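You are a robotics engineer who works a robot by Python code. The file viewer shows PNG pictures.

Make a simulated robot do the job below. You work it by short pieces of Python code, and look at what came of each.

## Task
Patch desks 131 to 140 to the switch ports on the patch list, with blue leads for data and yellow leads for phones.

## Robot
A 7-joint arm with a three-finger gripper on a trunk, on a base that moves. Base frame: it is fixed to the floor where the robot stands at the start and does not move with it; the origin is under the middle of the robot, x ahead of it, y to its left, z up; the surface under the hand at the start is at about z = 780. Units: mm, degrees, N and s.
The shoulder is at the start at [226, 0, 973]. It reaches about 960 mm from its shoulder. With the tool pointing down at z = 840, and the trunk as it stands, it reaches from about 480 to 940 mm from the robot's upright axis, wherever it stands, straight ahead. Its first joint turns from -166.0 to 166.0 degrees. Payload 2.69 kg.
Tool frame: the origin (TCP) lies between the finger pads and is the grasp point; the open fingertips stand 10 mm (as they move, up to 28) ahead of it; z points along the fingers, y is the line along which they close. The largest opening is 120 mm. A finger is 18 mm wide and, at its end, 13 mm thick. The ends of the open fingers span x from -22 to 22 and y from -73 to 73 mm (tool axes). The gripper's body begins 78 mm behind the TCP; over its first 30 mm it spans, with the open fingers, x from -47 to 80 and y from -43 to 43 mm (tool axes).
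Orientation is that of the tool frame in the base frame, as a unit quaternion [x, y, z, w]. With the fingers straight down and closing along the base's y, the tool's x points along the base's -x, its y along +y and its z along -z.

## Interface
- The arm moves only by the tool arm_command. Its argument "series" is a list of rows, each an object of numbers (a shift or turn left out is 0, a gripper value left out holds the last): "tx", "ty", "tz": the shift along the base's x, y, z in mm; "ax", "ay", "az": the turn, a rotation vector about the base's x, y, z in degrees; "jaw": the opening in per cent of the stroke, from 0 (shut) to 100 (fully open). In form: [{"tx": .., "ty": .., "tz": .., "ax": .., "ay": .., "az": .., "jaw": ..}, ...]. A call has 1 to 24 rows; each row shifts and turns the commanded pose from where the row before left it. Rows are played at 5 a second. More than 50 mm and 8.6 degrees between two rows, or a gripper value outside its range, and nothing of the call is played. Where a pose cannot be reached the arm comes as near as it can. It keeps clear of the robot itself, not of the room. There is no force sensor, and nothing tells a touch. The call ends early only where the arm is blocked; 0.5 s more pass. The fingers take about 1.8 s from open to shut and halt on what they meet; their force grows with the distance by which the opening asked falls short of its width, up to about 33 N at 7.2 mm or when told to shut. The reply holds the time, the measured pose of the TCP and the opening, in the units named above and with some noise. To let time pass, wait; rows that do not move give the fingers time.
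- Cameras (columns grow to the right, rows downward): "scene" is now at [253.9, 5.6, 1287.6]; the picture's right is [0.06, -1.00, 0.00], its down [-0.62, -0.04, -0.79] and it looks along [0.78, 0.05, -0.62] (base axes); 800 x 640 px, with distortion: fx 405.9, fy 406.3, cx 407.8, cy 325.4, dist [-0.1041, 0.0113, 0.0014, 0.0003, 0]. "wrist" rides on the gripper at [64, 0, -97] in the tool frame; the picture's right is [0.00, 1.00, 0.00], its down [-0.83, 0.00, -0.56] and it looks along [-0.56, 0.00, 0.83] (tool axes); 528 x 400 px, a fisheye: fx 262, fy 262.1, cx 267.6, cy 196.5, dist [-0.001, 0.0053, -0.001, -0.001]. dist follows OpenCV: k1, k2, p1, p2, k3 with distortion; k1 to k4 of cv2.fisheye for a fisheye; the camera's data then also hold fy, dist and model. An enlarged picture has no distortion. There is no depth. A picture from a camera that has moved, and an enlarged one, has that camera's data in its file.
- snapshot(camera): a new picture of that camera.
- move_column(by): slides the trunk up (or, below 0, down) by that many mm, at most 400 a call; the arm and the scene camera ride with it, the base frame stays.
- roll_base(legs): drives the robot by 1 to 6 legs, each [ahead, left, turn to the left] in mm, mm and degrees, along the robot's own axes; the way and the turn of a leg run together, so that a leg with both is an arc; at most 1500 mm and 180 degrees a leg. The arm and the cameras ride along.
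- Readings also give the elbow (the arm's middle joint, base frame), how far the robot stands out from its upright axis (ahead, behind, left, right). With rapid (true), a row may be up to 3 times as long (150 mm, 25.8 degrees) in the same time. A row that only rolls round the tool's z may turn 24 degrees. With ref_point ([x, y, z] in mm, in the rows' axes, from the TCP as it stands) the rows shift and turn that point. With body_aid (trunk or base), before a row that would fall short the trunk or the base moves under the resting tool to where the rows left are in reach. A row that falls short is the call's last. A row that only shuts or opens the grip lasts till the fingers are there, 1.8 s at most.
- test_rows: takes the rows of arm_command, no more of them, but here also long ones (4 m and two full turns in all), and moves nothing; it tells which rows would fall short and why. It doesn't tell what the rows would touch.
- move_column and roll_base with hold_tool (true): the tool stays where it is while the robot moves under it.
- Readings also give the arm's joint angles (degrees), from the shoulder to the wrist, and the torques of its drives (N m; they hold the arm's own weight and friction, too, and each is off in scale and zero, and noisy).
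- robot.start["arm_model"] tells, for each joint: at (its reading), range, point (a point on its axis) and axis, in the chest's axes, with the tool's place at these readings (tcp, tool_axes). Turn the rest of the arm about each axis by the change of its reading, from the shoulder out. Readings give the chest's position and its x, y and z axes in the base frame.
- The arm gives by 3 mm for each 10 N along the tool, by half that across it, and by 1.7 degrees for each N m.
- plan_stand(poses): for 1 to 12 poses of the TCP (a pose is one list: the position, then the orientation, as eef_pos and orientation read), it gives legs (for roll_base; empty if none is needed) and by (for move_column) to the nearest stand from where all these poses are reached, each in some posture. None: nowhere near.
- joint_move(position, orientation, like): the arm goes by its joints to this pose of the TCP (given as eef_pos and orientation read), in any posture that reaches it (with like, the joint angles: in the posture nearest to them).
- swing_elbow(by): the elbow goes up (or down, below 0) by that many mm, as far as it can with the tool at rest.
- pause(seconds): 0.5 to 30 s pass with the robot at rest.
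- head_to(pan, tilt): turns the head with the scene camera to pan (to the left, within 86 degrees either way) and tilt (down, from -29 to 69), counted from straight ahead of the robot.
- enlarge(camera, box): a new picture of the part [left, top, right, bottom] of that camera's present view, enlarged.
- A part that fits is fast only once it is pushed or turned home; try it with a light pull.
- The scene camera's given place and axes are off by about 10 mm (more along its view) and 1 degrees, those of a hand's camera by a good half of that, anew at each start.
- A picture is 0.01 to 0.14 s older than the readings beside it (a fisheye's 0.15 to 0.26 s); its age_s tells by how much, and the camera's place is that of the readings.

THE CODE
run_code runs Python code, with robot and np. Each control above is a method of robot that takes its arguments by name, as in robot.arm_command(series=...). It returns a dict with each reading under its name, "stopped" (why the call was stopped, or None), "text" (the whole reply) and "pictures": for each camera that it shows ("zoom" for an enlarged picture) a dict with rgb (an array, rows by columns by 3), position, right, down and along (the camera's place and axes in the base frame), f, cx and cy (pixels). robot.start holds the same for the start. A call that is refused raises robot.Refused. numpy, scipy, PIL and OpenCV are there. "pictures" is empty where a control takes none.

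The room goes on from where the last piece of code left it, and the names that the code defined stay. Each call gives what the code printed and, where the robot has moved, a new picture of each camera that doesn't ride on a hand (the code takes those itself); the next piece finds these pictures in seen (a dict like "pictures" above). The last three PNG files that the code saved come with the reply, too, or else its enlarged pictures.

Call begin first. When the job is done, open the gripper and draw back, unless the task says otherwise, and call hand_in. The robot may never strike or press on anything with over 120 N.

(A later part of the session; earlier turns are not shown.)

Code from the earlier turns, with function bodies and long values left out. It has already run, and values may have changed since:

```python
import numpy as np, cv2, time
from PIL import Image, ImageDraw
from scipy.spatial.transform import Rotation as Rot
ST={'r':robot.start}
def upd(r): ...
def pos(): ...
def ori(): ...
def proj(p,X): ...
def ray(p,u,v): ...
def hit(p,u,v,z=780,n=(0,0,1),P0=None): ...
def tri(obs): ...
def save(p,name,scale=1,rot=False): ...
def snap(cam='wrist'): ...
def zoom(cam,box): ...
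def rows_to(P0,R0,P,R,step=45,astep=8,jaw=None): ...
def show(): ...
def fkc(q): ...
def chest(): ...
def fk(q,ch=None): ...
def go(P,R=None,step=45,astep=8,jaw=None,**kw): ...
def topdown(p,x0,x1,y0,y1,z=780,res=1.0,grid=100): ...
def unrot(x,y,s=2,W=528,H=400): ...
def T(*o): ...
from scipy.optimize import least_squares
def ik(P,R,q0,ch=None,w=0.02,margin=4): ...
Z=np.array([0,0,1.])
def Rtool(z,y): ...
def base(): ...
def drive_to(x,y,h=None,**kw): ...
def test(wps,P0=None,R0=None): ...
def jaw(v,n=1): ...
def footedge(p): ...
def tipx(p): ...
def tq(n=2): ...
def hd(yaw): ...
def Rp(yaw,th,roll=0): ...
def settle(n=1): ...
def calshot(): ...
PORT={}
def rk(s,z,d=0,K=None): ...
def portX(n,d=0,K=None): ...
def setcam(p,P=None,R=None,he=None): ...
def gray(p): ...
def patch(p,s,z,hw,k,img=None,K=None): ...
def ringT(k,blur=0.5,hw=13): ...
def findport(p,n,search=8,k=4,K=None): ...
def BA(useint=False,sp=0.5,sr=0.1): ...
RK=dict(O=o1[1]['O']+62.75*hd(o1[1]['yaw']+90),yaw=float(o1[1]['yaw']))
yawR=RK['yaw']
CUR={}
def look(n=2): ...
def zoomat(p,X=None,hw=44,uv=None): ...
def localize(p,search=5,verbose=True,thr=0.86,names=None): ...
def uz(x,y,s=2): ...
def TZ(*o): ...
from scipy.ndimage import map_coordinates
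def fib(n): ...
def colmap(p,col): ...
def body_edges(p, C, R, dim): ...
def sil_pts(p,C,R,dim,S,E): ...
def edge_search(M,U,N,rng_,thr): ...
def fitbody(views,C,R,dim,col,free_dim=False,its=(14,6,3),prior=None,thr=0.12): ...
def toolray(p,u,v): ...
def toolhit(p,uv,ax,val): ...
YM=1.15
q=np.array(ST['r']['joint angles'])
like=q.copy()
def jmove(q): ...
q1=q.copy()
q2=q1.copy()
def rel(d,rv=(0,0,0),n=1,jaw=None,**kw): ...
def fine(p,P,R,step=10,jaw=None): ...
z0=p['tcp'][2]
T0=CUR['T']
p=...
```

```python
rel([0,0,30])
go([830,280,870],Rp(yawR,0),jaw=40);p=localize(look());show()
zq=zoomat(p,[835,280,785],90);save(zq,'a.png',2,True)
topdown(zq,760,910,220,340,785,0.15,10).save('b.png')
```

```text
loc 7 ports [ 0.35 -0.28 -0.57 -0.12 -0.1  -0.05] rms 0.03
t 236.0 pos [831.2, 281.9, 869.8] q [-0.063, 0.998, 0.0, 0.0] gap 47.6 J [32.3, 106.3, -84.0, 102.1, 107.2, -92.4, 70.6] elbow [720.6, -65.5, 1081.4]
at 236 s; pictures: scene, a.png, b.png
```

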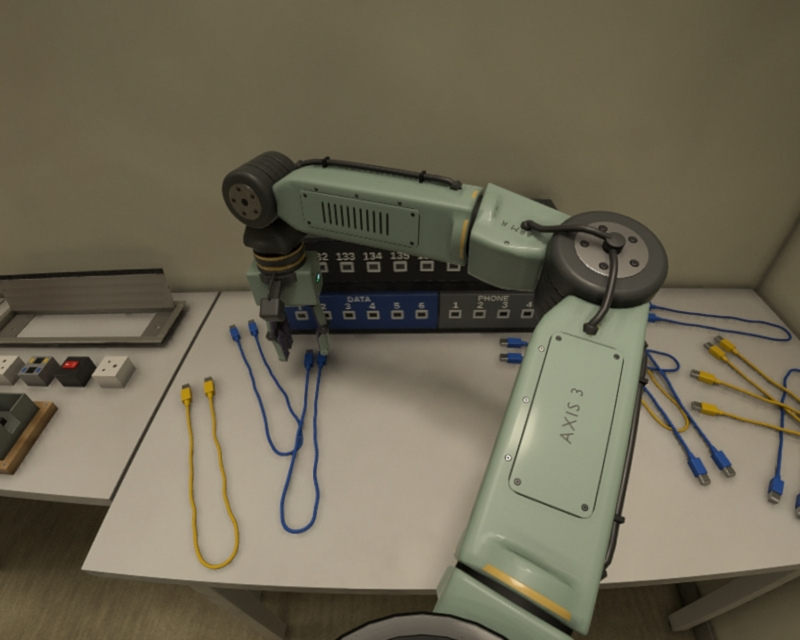

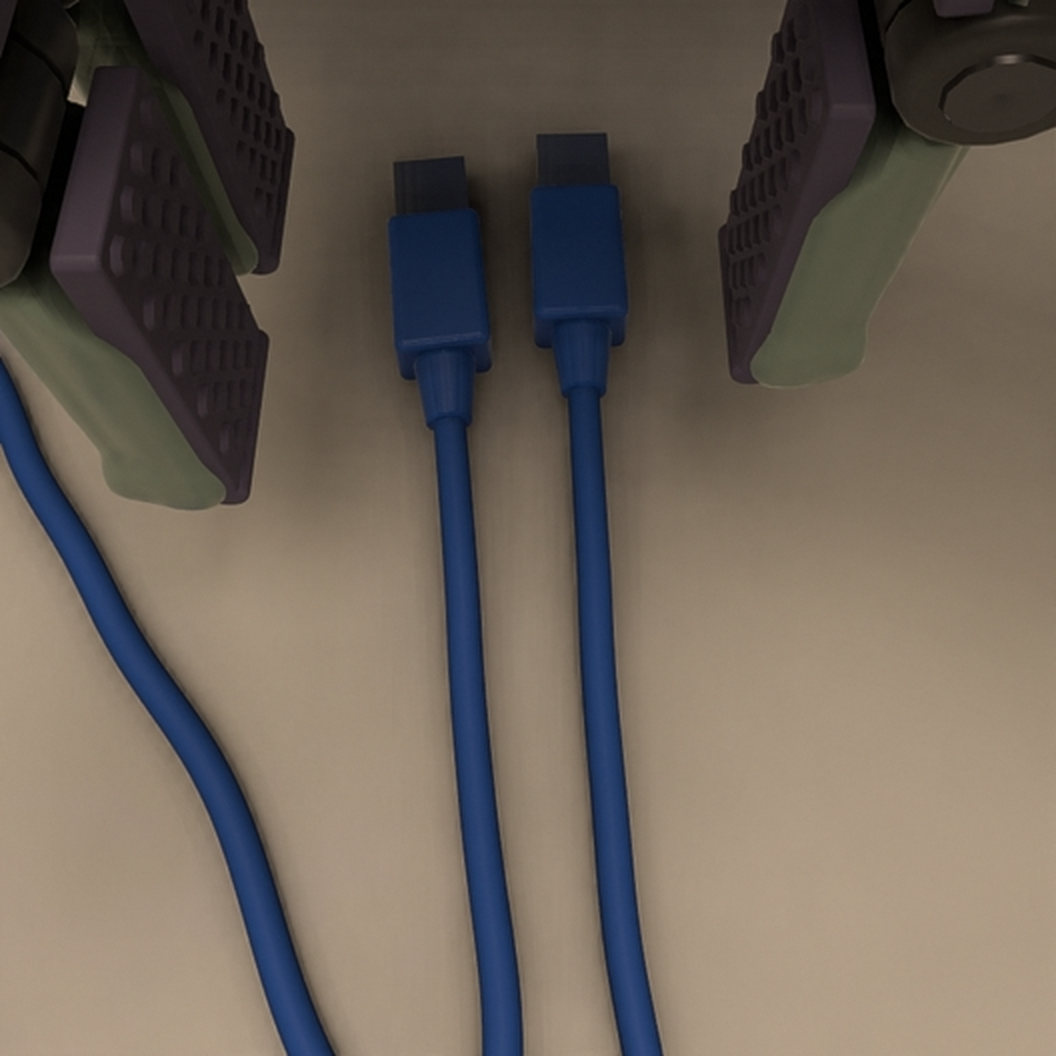

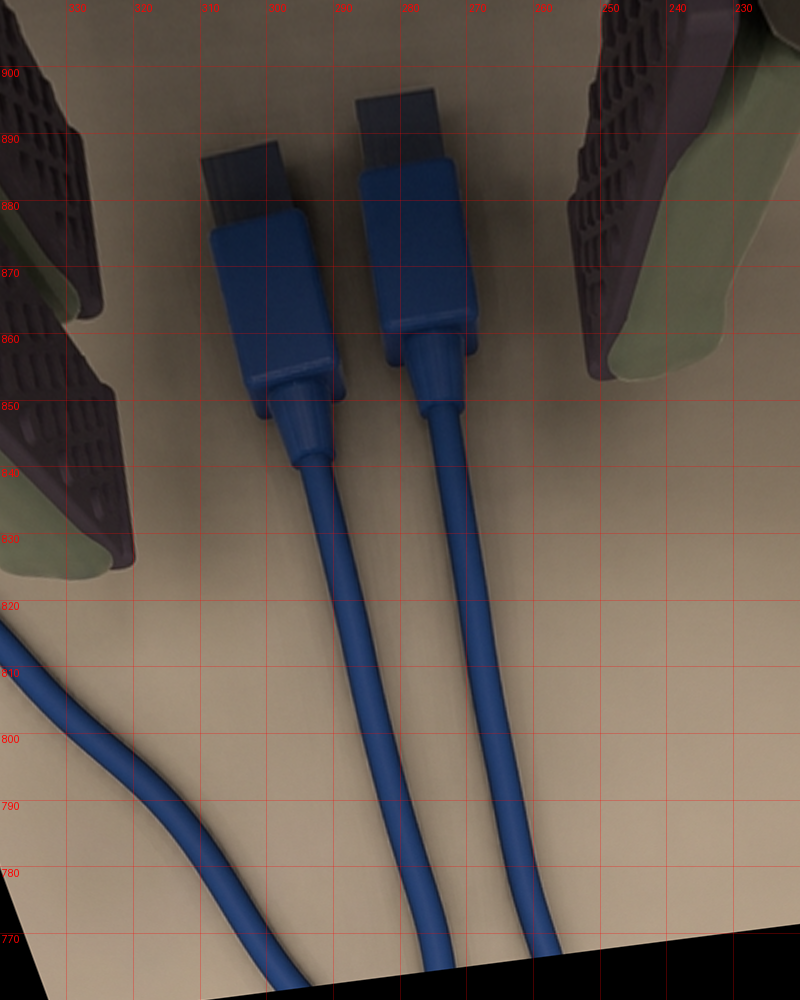

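```python
Rg=Rp(10.5,0);Pg=np.array([817,266.3,808.6])-Rg.apply([0,YM,0])
fine(p,Pg+[0,0,12],Rg,jaw=8.5);p=localize(look());show()
fine(p,Pg+[0,0,7],Rg);p=localize(look());print(p['tcp']-Pg)
zq=zoomat(p,p['tcp']+p['R'].apply([0,0,25]),60);save(zq,'a.png',1.5,True)
```

```text
loc 5 ports [ 1.26  1.04 -0.24 -0.15 -0.01 -0.05] rms 0.02
t 238.5 pos [815.7, 263.5, 822.8] q [-0.089, 0.996, 0.0, 0.001] gap 10.0 J [35.7, 103.4, -87.0, 108.7, 103.5, -88.6, 69.8] elbow [717.0, -81.9, 1060.4]
loc 4 ports [ 0.36 -0.11 -1.43 -0.12  0.01  0.01] rms 0.03
[ 0.65 -0.58  6.77]
at 240 s; pictures: scene, a.png
```

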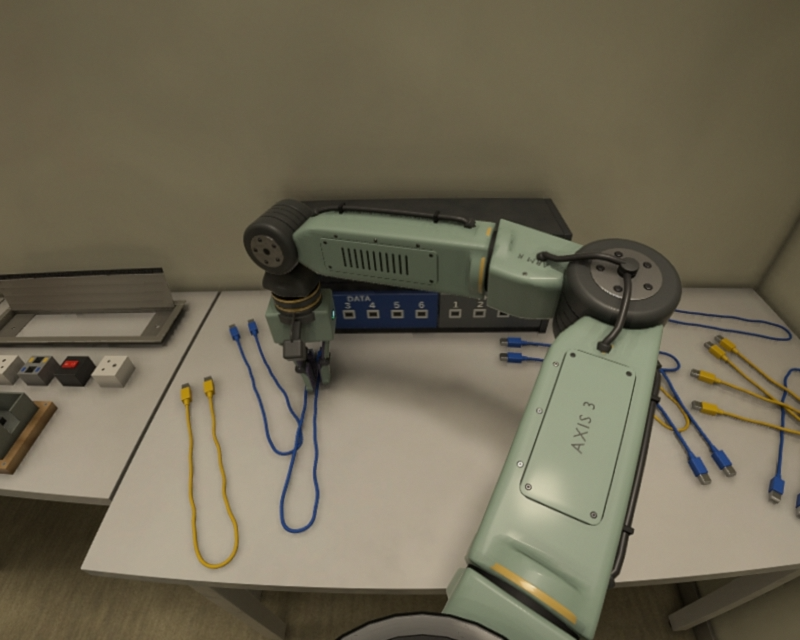

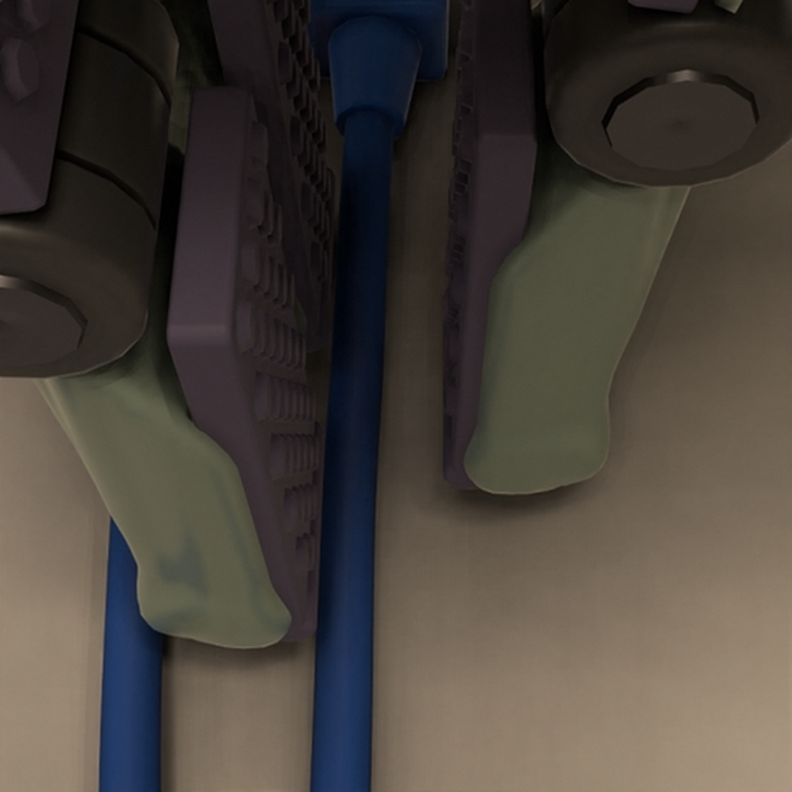

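```python
T0=CUR['T']
rel([0,0,-7],n=2);p=localize(look());print(p['tcp']-Pg,CUR['T']-T0)
jaw(0);show()
rel([0,-8,22],n=3);p=look(1)
zq=zoomat(p,p['tcp']+p['R'].apply([0,0,25]),90);save(zq,'a.png',1.5,True)
```

```text
loc 3 ports [ 0.61  1.15  0.37 -0.04 -0.01  0.02] rms 0.02
[ 0.6  -0.32 -0.33] [-0.03  0.09 -0.31  0.19  0.01  0.03  0.01]
t 242.6 pos [817.3, 263.7, 808.1] q [-0.093, 0.996, -0.001, -0.003] gap 4.4 J [35.4, 102.2, -88.7, 108.6, 102.4, -87.6, 69.2] elbow [726.9, -84.0, 1053.2]
at 245 s; pictures: scene, a.png
```

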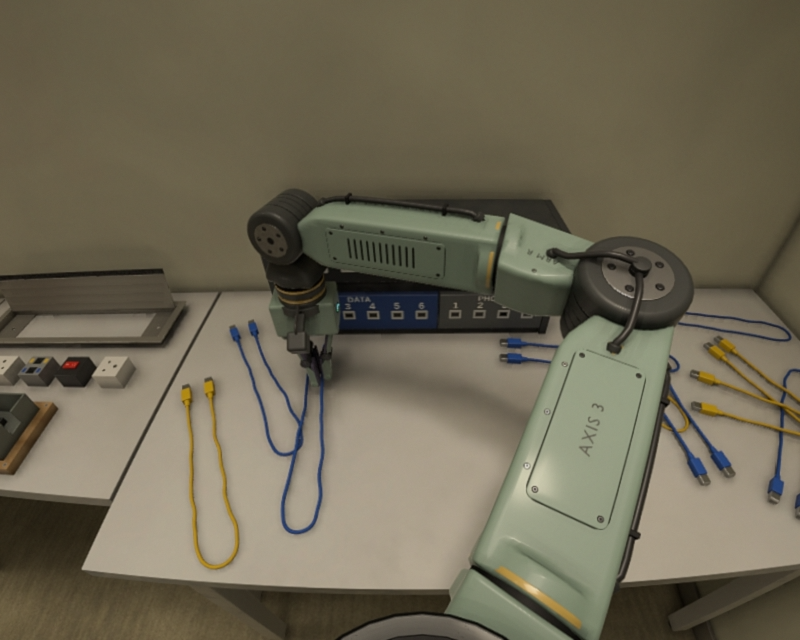

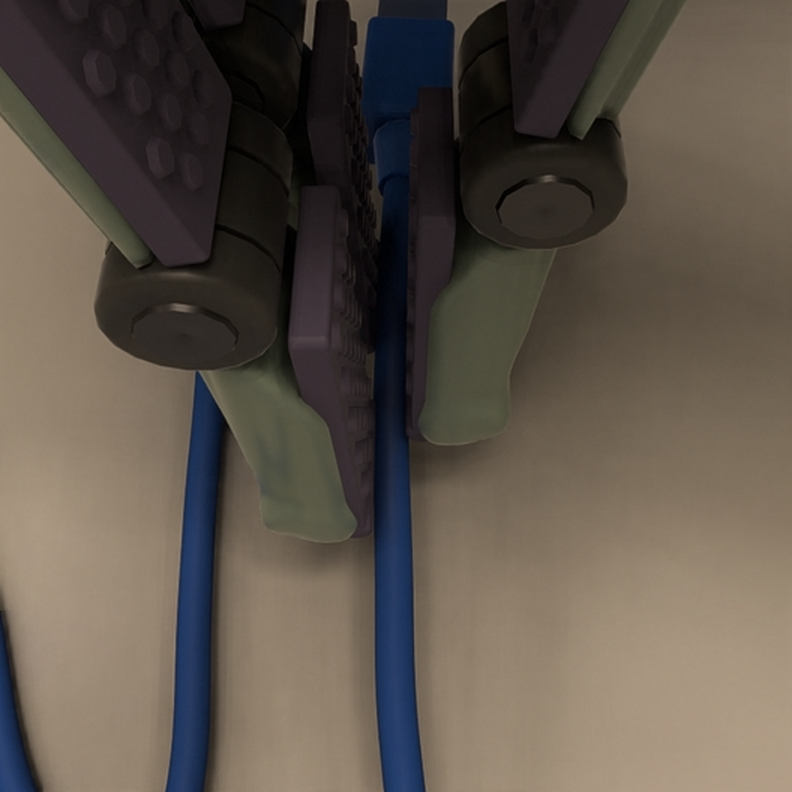

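```python
go([790,165,830],Rp(-15,0),step=20)
go([735,80,828],Rp(-40,0),step=20)
p=look();fine(p,[735,80,809.5],Rp(-40,0),step=7)
jaw(20)
go([735,80,900],Rp(-40,0),step=25)
go([800,296,900],Rp(14,15),jaw=30);p=localize(look());show()
save(p,'a.png',2,True)
```

```text
loc 11 ports [-0.07  0.62 -0.31  0.02 -0.04  0.17] rms 0.04
t 259.4 pos [802.2, 294.7, 897.9] q [-0.118, 0.984, 0.018, 0.131] gap 36.1 J [35.3, 106.7, -76.4, 116.5, 96.3, -90.4, 76.3] elbow [711.3, -79.3, 1085.9]
at 259 s; pictures: scene, a.png
```

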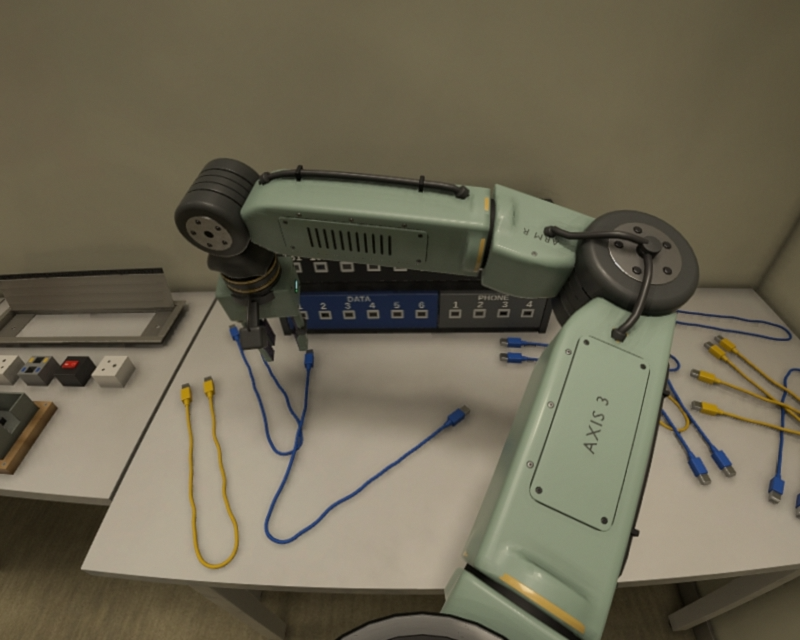

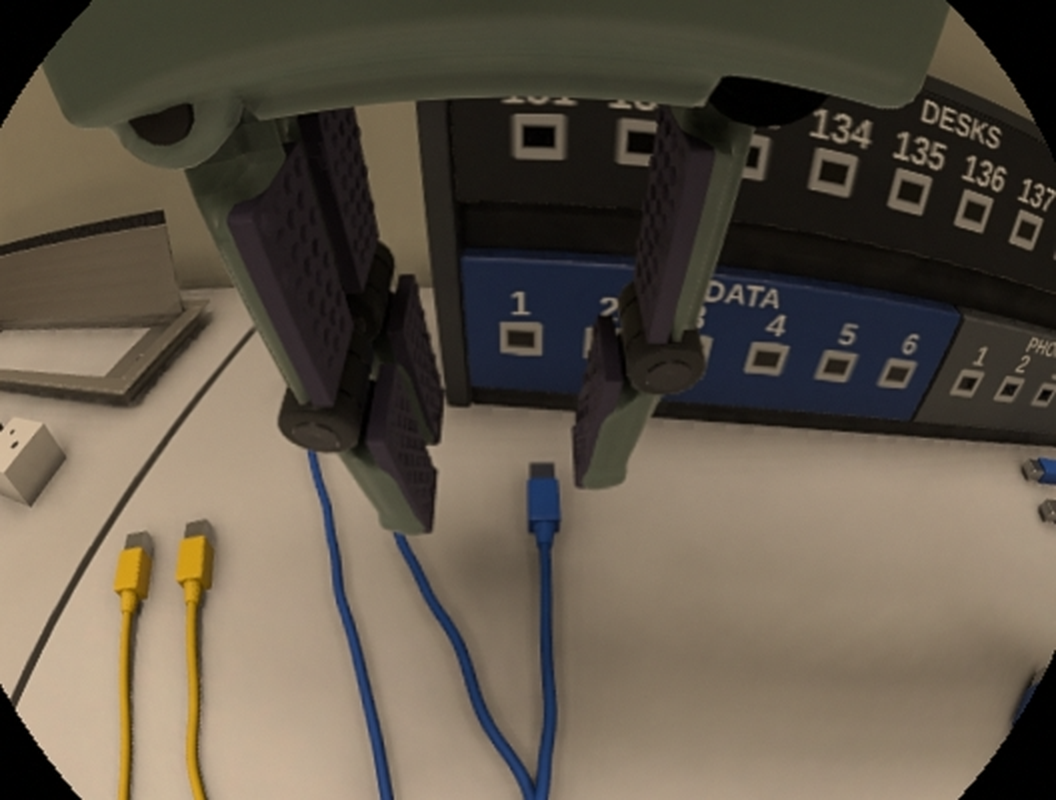

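```python
DIM=np.array([23.8,13.9,12.8,1.2]);TW,TH,TX,TN=11.5,8.0,22.9,24.9
gx,gy=np.meshgrid(np.linspace(-10,10,6),np.linspace(-5.2,5.2,4))
PIN=np.vstack([np.c_[gx.ravel(),gy.ravel(),np.full(gx.size,6.4)],[[x,0,0] for x in(-15,-18,-21,-25,-30)]])
POUT=np.array([[x,s*11,2] for x in np.linspace(-10,10,5) for s in(-1,1)]+[[x,y,4] for x in(15.5,18,21) for y in(-3,3)]+[[x,s*8,0] for x in(-21,-25) for s in(-1,1)],float)
CTH=dict(b=0.08,y=0.22)
def coarse(p,C,yaw,col,dxy=12,dyaw=20,z=786.5):
    M=np.clip((colmap(p,col)-CTH[col])*15,-1,1);best=(-9,)
    a=np.arange(-dxy,dxy+.1,1.0);D=np.stack([*np.meshgrid(a,a),np.zeros((len(a),len(a)))],-1).reshape(-1,3)+[C[0],C[1],z]
    for y in np.arange(yaw-dyaw,yaw+dyaw+.1,4):
        R=Rot.from_euler('z',y,degrees=True);sc=0
        for S,w in((PIN,1),(POUT,-1)):
            uv=proj(p,(D[:,None]+R.apply(S)[None]).reshape(-1,3));sc=sc+w*map_coordinates(M,[uv[:,1],uv[:,0]],order=1,cval=-w).reshape(len(D),-1).mean(1)
        i=np.where(sc>sc.max()-0.01)[0]
        if sc.max()>best[0]: best=(sc.max(),D[i].mean(0),y)
    return best
def overlay(p,C,R,scale=2,extra=None,rot=True):
    im=cv2.resize(p['rgb'],None,fx=scale,fy=scale,interpolation=cv2.INTER_CUBIC)
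    g=np.clip(110/max(im.mean(),1),1,2.2);im=np.clip(im*g,0,255).astype(np.uint8)
    def P2(X): return np.round(((proj(p,X)+.5)*scale-.5)*16).astype(np.int32)
    if C is not None:
        S,E,N=body_edges(p,C,R,DIM)
        for u in sil_pts(p,C,R,DIM,S,E): cv2.circle(im,tuple(int(v) for v in np.round((u+.5)*scale-.5)),1,(255,0,0),-1)
        top=np.array([[12,TW/2,4],[TX,TW/2,4],[TX,-TW/2,4],[12,-TW/2,4]])
        cv2.polylines(im,[P2(C+R.apply(top))],False,(0,255,0),1,cv2.LINE_AA,4)
    for X,c in extra or []: cv2.polylines(im,[P2(X)],True,c,1,cv2.LINE_AA,4)
    im=Image.fromarray(im);return im.rotate(180) if rot else im
def findplug(p,C,yaw,col,dxy=12,dyaw=20,name=None,zs=0.3,asd=3):
    C=np.array([C[0],C[1],786.5]);d=np.linalg.norm(C-p['position']);hw=int(np.clip(262*(dxy+34)/d,44,130))
    z=zoomat(p,C,hw);sc,C,yaw=coarse(z,C,yaw,col,dxy,dyaw)
    pr=lambda c,r:np.r_[(c[2]-786.5)/zs*5,r.as_euler('ZYX',degrees=True)[1:]/asd*5]
    C,R,_,inf=fitbody([z],C,Rot.from_euler('z',yaw,degrees=True),DIM,col,prior=pr,its=(10,5,3))
    e=R.as_euler('ZYX',degrees=True);print('plug',C,'ypr',e,'score %.2f'%sc,inf['n'],inf['inl'],'%.2f'%inf['med'])
    if name: overlay(z,C,R,1.5).save(name)
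    return C,R,z
C,R,z=findplug(p,[865,297],14,'b',name='a.png')
```

```text
plug [860.46 297.25 786.51] ypr [14.45  2.83  0.43] score 1.97 55 55 0.19
at 259 s; pictures: a.png
```

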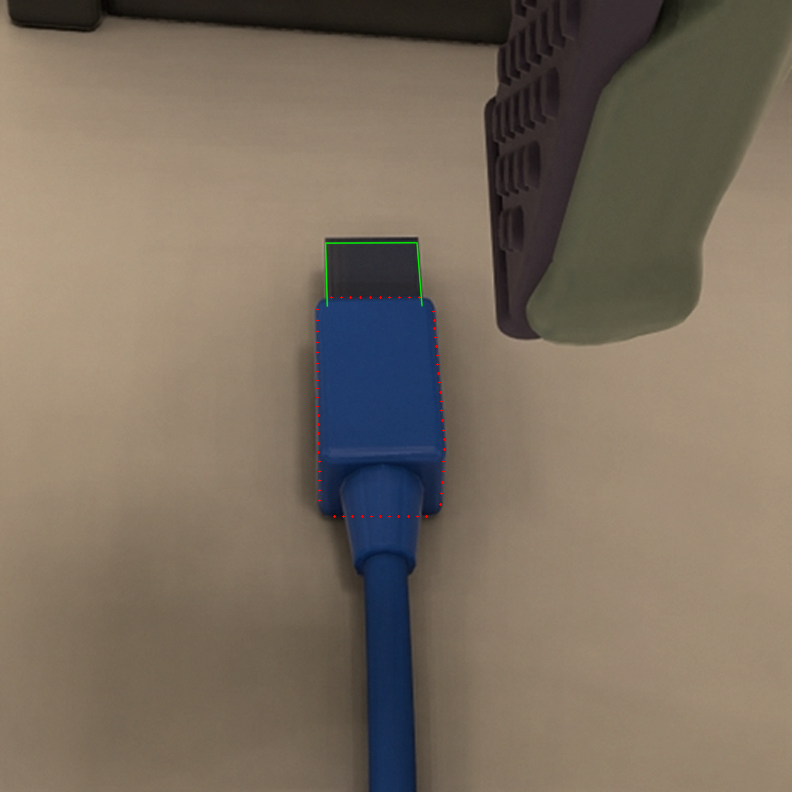

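```python
def logim(p):
    if 'lg' not in p: p['lg']=cv2.GaussianBlur(np.sqrt(p['rgb'].astype(np.float32)+4),(0,0),0.8)
    return p['lg']
def gsearch(p,U,N,rg,thr=0.35):
    ts=np.arange(-rg-1.5,rg+1.51,0.5);P=U[:,None]+ts[None,:,None]*N[:,None];I=logim(p);Tn=np.c_[-N[:,1],N[:,0]]
    v=0
    for o in(-2,0,2):
        Q=P+o*Tn[:,None];v=v+np.stack([map_coordinates(I[...,c],[Q[...,1],Q[...,0]],order=1,mode='nearest') for c in range(3)],-1)/3
    g=np.linalg.norm(v[:,4:]-v[:,:-4],axis=2);tc=ts[2:-2];i=g[:,1:-1].argmax(1)+1;k=np.arange(len(U))
    a,b,c=g[k,i-1],g[k,i],g[k,i+1];t=tc[i]+0.25*(a-c)/np.minimum(a-2*b+c,-1e-6)
    return (b>thr)&(b>=a)&(b>=c),U+t[:,None]*N
def tip_samples(p,C,R,td):
    tw,tx=td;o=R.inv().apply(p['position']-C);S=[];E=[]
    for y in np.linspace(-.8,.8,9): S.append([1,y,1]);E.append([0,1,0])
    for s in(-1,1):
        zz=-1 if s*o[1]>tw/2+12 else 1
        for x in np.linspace(0.25,0.9,6): S.append([x,s,zz]);E.append([1,0,0])
    return np.array(S,float),np.array(E,float)
def tip_pts(p,C,R,td,S):
    return proj(p,C+R.apply(np.c_[12+S[:,0]*(td[1]-12),S[:,1]*td[0]/2,S[:,2]*4]))
def boot_mask(p,C,R,U):
    a,b=proj(p,C+R.apply([[-12,0,0],[-26,0,0]]));k=p['f']/np.linalg.norm(C-p['position']);e=b-a;t=np.clip((U-a)@e/(e@e),0,1)
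    return np.linalg.norm(U-a-t[:,None]*e,axis=1)>(4.6-1.6*t)*k
def gather(p,C,R,dim,td,col,rg,thr=0.1):
    S,E,N=body_edges(p,C,R,dim);U=sil_pts(p,C,R,dim,S,E);ok,Q=edge_search(colmap(p,col),U,N,rg,thr)
    ok&=boot_mask(p,C,R,U)|(S[:,2]>0.9)&(S[:,0]>-0.9)
    S2,E2=tip_samples(p,C,R,td);U2=tip_pts(p,C,R,td,S2);e=tip_pts(p,C,R,td,S2+.01*E2)-U2;e/=np.linalg.norm(e,axis=1)[:,None];N2=np.c_[-e[:,1],e[:,0]]
    ok2,Q2=gsearch(p,U2,N2,rg)
    return (p,S[ok],E[ok],N[ok],Q[ok],S2[ok2],N2[ok2],Q2[ok2])
def eres(d,C,R,dim,td):
    p,S,E,N,Q,S2,N2,Q2=d
    a=((sil_pts(p,C,R,dim,S,E)-Q)*N).sum(1) if len(S) else np.zeros(0)
    b=((tip_pts(p,C,R,td,S2)-Q2)*N2).sum(1) if len(S2) else np.zeros(0)
    return np.r_[a,b]
VS=[z]
for P_,R_ in(([845,293,835],Rp(14,15)),([862,297,850],Rp(14,-5)),([835,292,830],Rp(14,35))):
    go(P_,R_,jaw=30);p=localize(look());VS.append(zoomat(p,C,44))
dim=np.array([24,14,13,1.2]);td=np.array([11.6,23.]);offs=np.zeros((len(VS),3));Cc=C.copy();yw=14.45
for rg in(8,4,3,3):
    data=[gather(v,Cc+offs[i],Rot.from_euler('z',yw,degrees=True),dim,td,'b',rg) for i,v in enumerate(VS)]
    def un(x): return Cc+x[:3],yw+x[3],dim+np.r_[x[4:7],0],td+x[7:9],offs+x[9:].reshape(-1,3)
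    def res(x):
        c,y,d,t,o=un(x);return np.concatenate([eres(D,c+o[i],Rot.from_euler('z',y,degrees=True),d,t)/0.4 for i,D in enumerate(data)]+[o.ravel()/0.15])
    s=least_squares(res,np.zeros(9+offs.size),loss='soft_l1',f_scale=1.5);Cc,yw,dim,td,offs=un(s.x)
print(Cc,yw,dim,td,offs,np.median(abs(s.fun))*.4)
DIM=dim;TW,TX=td
im=Image.new('RGB',(1584,1584))
for i,v in enumerate(VS): im.paste(overlay(v,Cc+offs[i],Rot.from_euler('z',yw,degrees=True),1.5),(792*(i%2),792*(i//2)))
im.save('a.png')
```

```text
loc 5 ports [ 0.69  0.4   1.42 -0.04 -0.02  0.12] rms 0.02
loc 4 ports [ 0.76  0.49  0.83  0.01 -0.01  0.04] rms 0.01
loc 6 ports [-0.16  0.43  0.52 -0.05  0.02 -0.04] rms 0.03
[860.29 297.16 786.47] 14.330938505348458 [23.64 14.17 12.26  1.2 ] [11.67 22.91] [[ 0.29  0.13 -0.07]
 [-0.   -0.05 -0.19]
 [-0.14 -0.09  0.53]
 [-0.06  0.02  0.01]] 0.26651159243136835
at 266 s; pictures: scene, a.png
```

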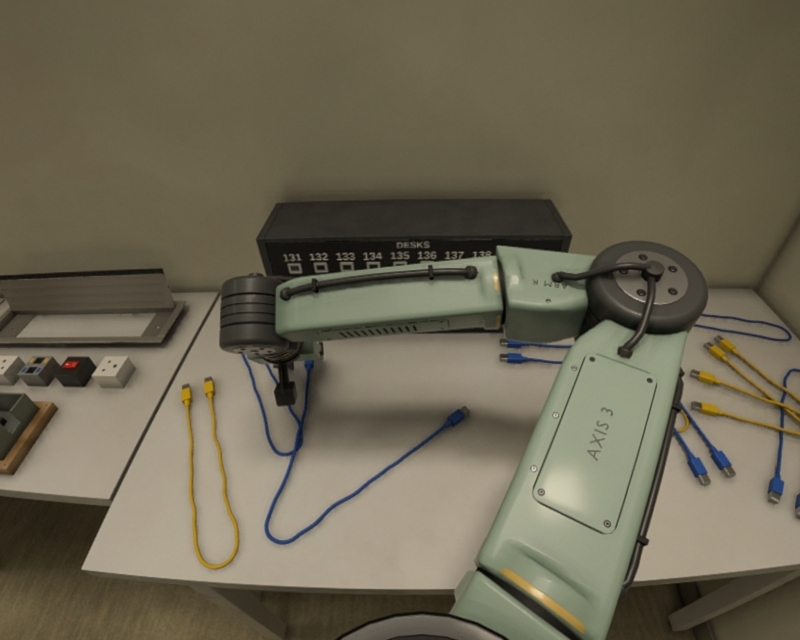

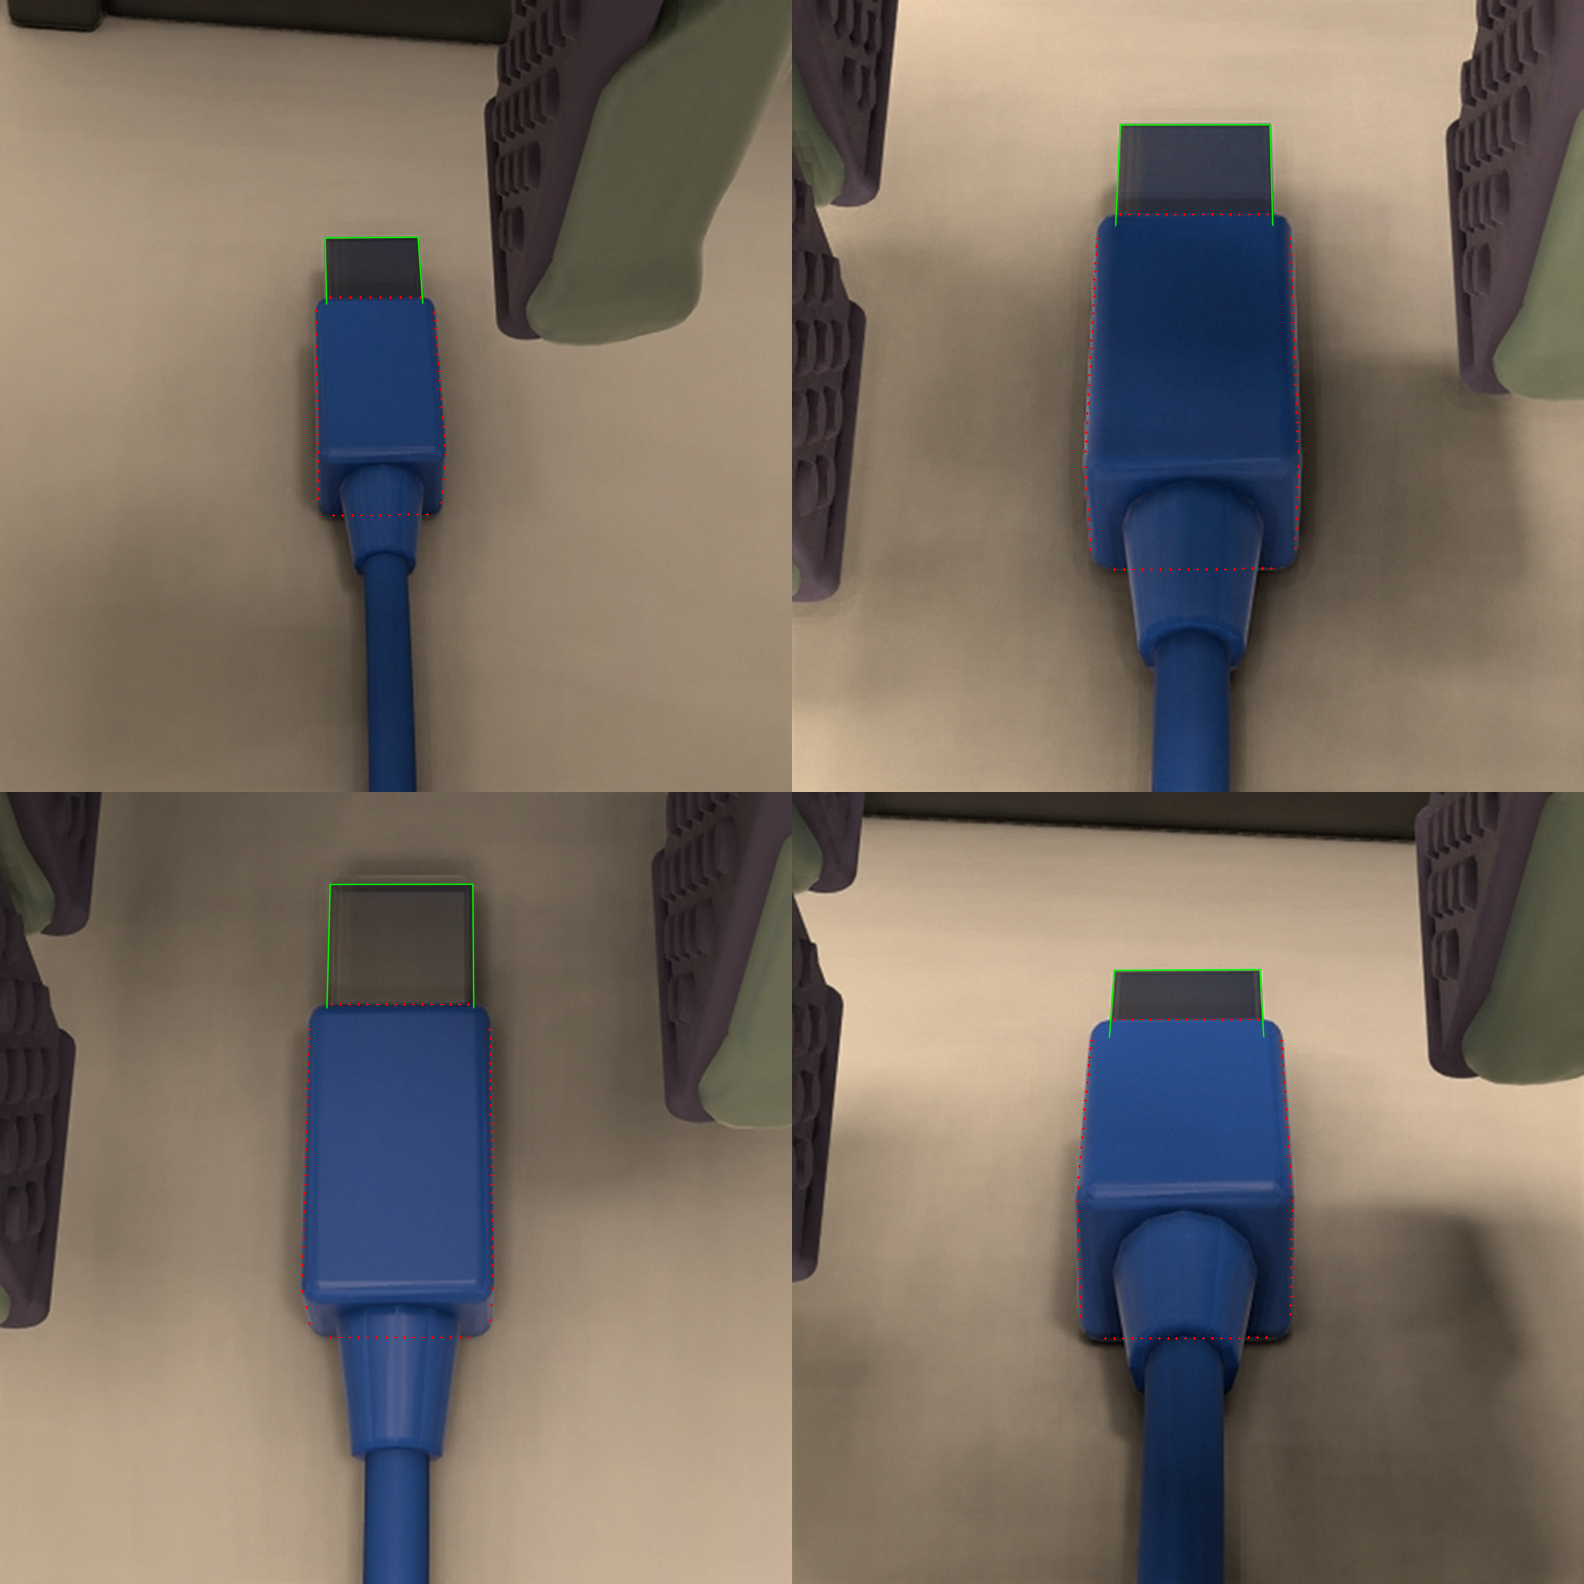

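```python
def fitplug(z,C,R,col,prior=None,its=(10,5,3)):
    td=(TW,TX);C=np.array(C,float)
    for rg in its:
        D=gather(z,C,R,DIM,td,col,rg)
        def un(x): return C+x[:3],R*Rot.from_rotvec(x[3:],degrees=True)
        def res(x):
            c,r=un(x);e=eres(D,c,r,DIM,td)/0.6;k=max(1.5,rg/2);e=np.sign(e)*k*np.sqrt(np.log1p((e/k)**2))
            return np.r_[e,x/20,prior(c,r) if prior else []]
        C,R=un(least_squares(res,np.zeros(6)).x)
    e=eres(D,C,R,DIM,td);return C,R,f"n{len(D[1])}+{len(D[5])} inl{int((abs(e)<1.3).sum())} med{np.median(abs(e)):.2f}"
def ypr(R): return R.as_euler('ZYX',degrees=True)
def findplug(p,C,yaw,col,dxy=12,dyaw=20,name=None,zs=0.15,asd=1.0,z0=786.4):
    C=np.array([C[0],C[1],z0]);d=np.linalg.norm(C-p['position']);hw=int(np.clip(262*(dxy+30)/d,44,130))
    z=zoomat(p,C,hw);sc,C,yaw=coarse(z,C,yaw,col,dxy,dyaw,z0)
    pr=lambda c,r:np.r_[(c[2]-z0)/zs,ypr(r)[1:]/asd]
    C,R,inf=fitplug(z,C,Rot.from_euler('z',yaw,degrees=True),col,pr)
    print('plug',C,'ypr',ypr(R),'score %.2f'%sc,inf)
    if name: overlay(z,C,R,1.5).save(name)
    return C,R,z
G={}
def gpose(C,yaw,th=15,ahead=17.5,clr=0.25):
    R=Rp(yaw,th);t=np.radians(th)
    a=ahead+(22*np.cos(t)+27.7*np.sin(t)-28.42)
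    P=np.array([C[0],C[1],0.])-a*hd(yaw)-YM*hd(yaw+90);P[2]=812.05+(22*np.sin(t)+27.7*np.cos(t)-32.45)+clr
    return P,R
def inhand(p,col=None,name=None,sd=(3,0.6,1.0),asd=(3,3,2),its=(12,6,3),upd_=True):
    col=col or G['col'];C=p['tcp']+p['R'].apply(G['c']);R=p['R']*G['r'];z=zoomat(p,C+R.apply([3,0,0]),48)
    C0,R0=C.copy(),R
    pr=lambda c,r:np.r_[R0.inv().apply(c-C0)/sd,ypr(R0.inv()*r)/asd]
    C,R,inf=fitplug(z,C,R,col,pr,its)
    print('  in hand: moved',R0.inv().apply(C-C0),ypr(R0.inv()*R),'tool',p['R'].inv().apply(C-p['tcp']),inf)
    if upd_: G['c']=p['R'].inv().apply(C-p['tcp']);G['r']=p['R'].inv()*R
    if name: overlay(z,C,R,1.5).save(name)
    return C,R,z
C=Cc;yw=14.3
Pg,Rg=gpose(C,yw)
go(Pg+[0,0,30],Rg,jaw=19);p=localize(look());fine(p,Pg+[0,0,12],Rg);p=localize(look())
C,R,z=findplug(p,C,yw,'b',4,6);Pg,Rg=gpose(C,ypr(R)[0]);fine(p,Pg,Rg,step=5);p=localize(look());print(p['tcp']-Pg)
G.update(col='b',c=p['R'].inv().apply(C-p['tcp']),r=p['R'].inv()*R)
jaw(0);show();p=localize(look());inhand(p,name='a.png',sd=(1,2,0.3))
rel([0,0,20],n=4);p=localize(look());C,R,z=inhand(p,name='b.png');print(C,ypr(R));show()
```

```text
loc 6 ports [-0.42 -0.55 -0.08 -0.02 -0.23 -0.04] rms 0.02
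loc 4 ports [-0.06  0.23 -0.31 -0.12 -0.01 -0.01] rms 0.01
plug [860.44 297.03 786.04] ypr [14.37 -0.22 -0.39] score 1.79 n71+21 inl71 med0.43
loc 4 ports [ 0.08  0.81 -0.73  0.02  0.01  0.06] rms 0.01
[-0.19 -0.22  0.42]
t 272.4 pos [843.5, 290.5, 813.5] q [-0.121, 0.984, 0.017, 0.127] gap 14.5 J [34.8, 100.7, -87.6, 113.9, 86.8, -83.2, 72.9] elbow [725.8, -81.7, 1047.6]
loc 4 ports [ 0.07  0.84 -0.7   0.03  0.01  0.06] rms 0.01
  in hand: moved [ 1.17 -0.17 -0.91] [-0.97 -0.51 -0.75] tool [-11.28   1.14  31.49] n87+21 inl73 med0.67
loc 5 ports [ 1.18 -0.43 -0.16  0.01  0.    0.05] rms 0.01
  in hand: moved [ 0.83  0.08 -0.92] [-0.13 -0.55  0.42] tool [-11.87   1.19  32.58] n87+21 inl85 med0.60
[862.14 297.62 803.9 ] [13.29 -1.3  -0.73]
t 275.6 pos [842.1, 292.0, 832.5] q [-0.121, 0.984, 0.017, 0.127] gap 14.5 J [34.9, 101.8, -85.3, 113.3, 88.8, -84.8, 72.2] elbow [725.6, -83.1, 1053.7]
at 276 s; pictures: scene, a.png, b.png
```

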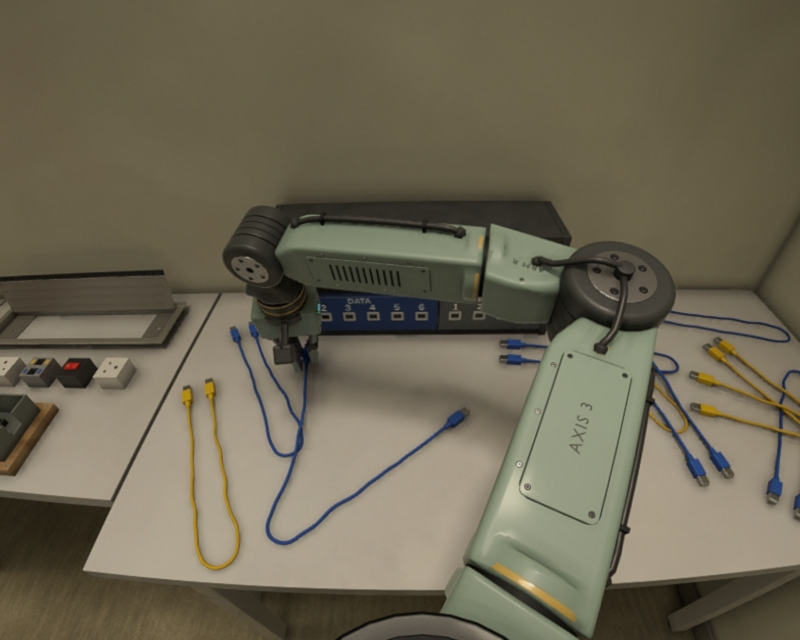

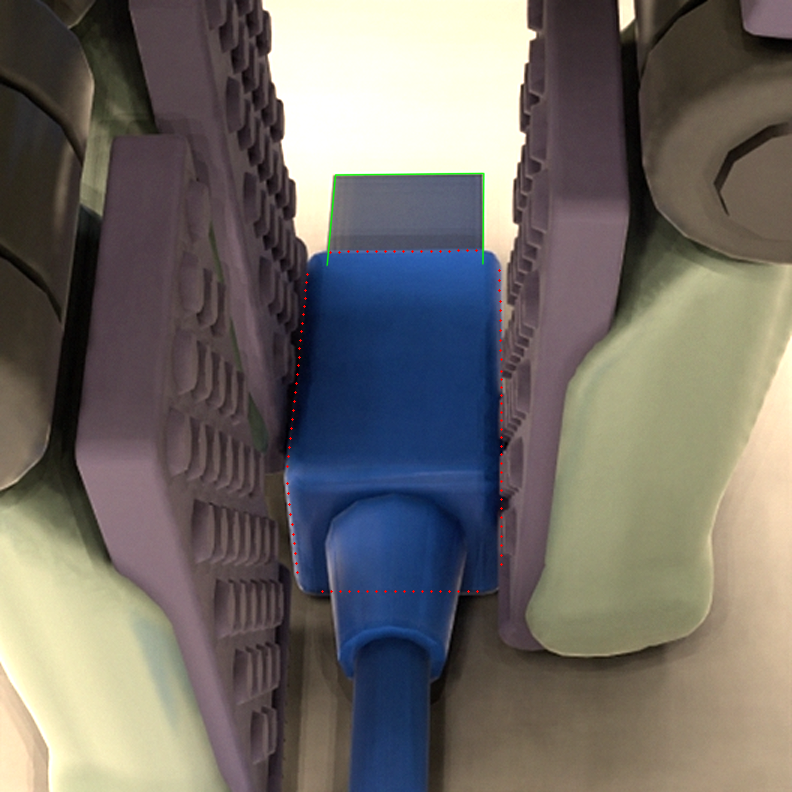

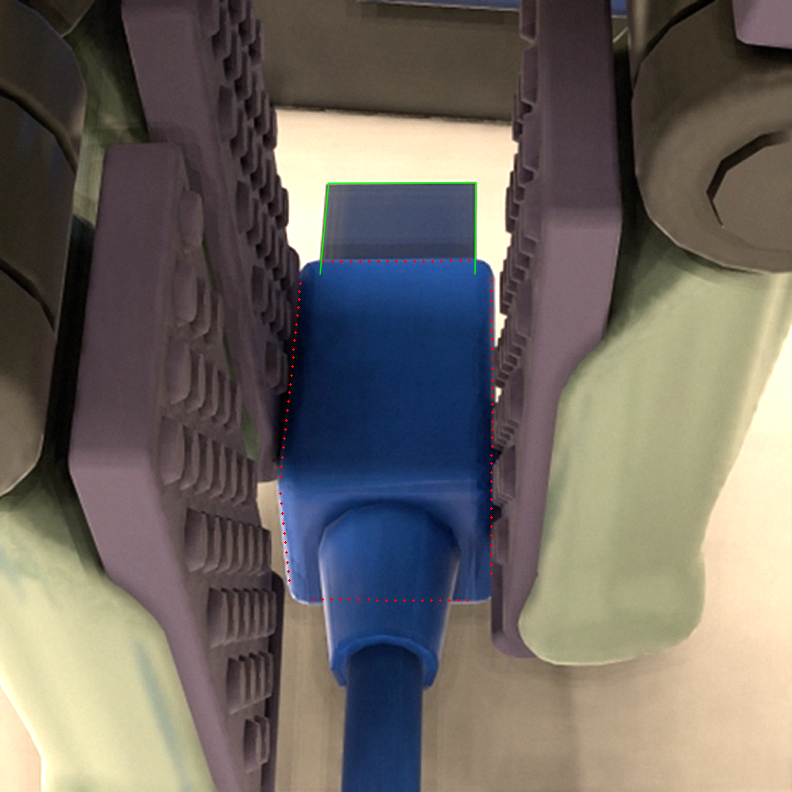

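```python
G['c']=np.array([-10.3,1.15,30.0])
def inhand(p,col=None,name=None,sr=0.03,asd=(3,1.0,1.0),its=(12,6,3),upd_=True,verbose=True):
    col=col or G['col'];C=p['tcp']+p['R'].apply(G['c']);R=p['R']*G['r']
    z=zoomat(p,p['tcp']+p['R'].apply([-16,1.15,28]),50)
    C0,R0=C.copy(),R;rv=C0-p['position'];rv/=np.linalg.norm(rv)
    pr=lambda c,r:np.r_[(c-C0)@rv/sr,(c-C0)/3,ypr(R0.inv()*r)/asd]
    C,R,inf=fitplug(z,C,R,col,pr,its)
    if verbose: print('  in hand: moved',R0.inv().apply(C-C0),ypr(R0.inv()*R),'tool',p['R'].inv().apply(C-p['tcp']),inf)
    if upd_: G['c']=p['R'].inv().apply(C-p['tcp']);G['r']=p['R'].inv()*R
    if name: overlay(z,C,R,1.5).save(name)
    return C,R,z
G['r']=Rp(0,15).inv()*Rot.from_euler('z',-1,degrees=True)
def ipose(n,d,ds=0,dz=0,pitch=0):
    Rpl=Rot.from_euler('ZY',[RK['yaw'],pitch],degrees=True);R=Rpl*G['r'].inv()
    C=portX(n,d)+ds*hd(RK['yaw']+90)+dz*Z-Rpl.apply([TN,0,0]);return C-R.apply(G['c']),R
def relport(n,C,R):
    e=C+R.apply([TN,0,0])-portX(n);return np.array([-e@hd(RK['yaw']),e@hd(RK['yaw']+90),e[2]]),ypr(Rot.from_euler('z',-RK['yaw'],degrees=True)*R)
def portlines(n):
    s,z=PORT[n];return [(np.array([rk(s+a*w/2,z+b*h/2) for a,b in((-1,-1),(1,-1),(1,1),(-1,1))]),(255,255,0)) for w,h in((13.1,9.2),(22,20.6))]
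def check(n,name=None,upd_=True,verbose=False,nl=2):
    p=localize(look(nl),verbose=False);C,R,z=inhand(p,upd_=upd_,verbose=verbose);e,a=relport(n,C,R)
    print(n,'d,s,z',e,'ypr',a,'tool',p['R'].inv().apply(C-p['tcp']),'np',p.get('nports'),'T',CUR['T'][:6])
    CUR.update(z=z,C=C,Rpl=R,p=p)
    if name: overlay(z,C,R,1.5,portlines(n)).save(name)
    return p,e,a
inhand(p)
P,R=ipose('D4',45);go([P[0]-10,P[1]+40,P[2]],R,step=20);go(*ipose('D4',25),step=20)
p,e,a=check('D4',verbose=True);fine(p,*ipose('D4',4));p,e,a=check('D4','a.png',verbose=True);save(p,'b.png',2,True)
```

```text
in hand: moved [-0.06 -0.07 -0.08] [ 0.85 -0.42  0.95] tool [-10.22   1.08  30.06] n86+21 inl79 med0.62
  in hand: moved [ 0.01 -0.15 -0.02] [-0.24 -0.31 -2.53] tool [-10.22   0.93  30.09] n85+21 inl66 med0.60
D4 d,s,z [24.33  2.04  2.1 ] ypr [-0.26 -0.68 -2.83] tool [-10.22   0.93  30.09] np 7 T [ 1.35 24.05  7.92 -1.47 -0.58  0.11]
  in hand: moved [-0.01  0.06 -0.03] [ 0.33 -0.15  1.93] tool [-10.21   0.99  30.11] n85+21 inl72 med0.80
D4 d,s,z [ 5.63 -0.38 -0.47] ypr [ 0.56 -0.23  1.97] tool [-10.21   0.99  30.11] np 7 T [ 1.45 24.88  8.09 -1.64 -0.48  0.26]
at 281 s; pictures: scene, a.png, b.png
```

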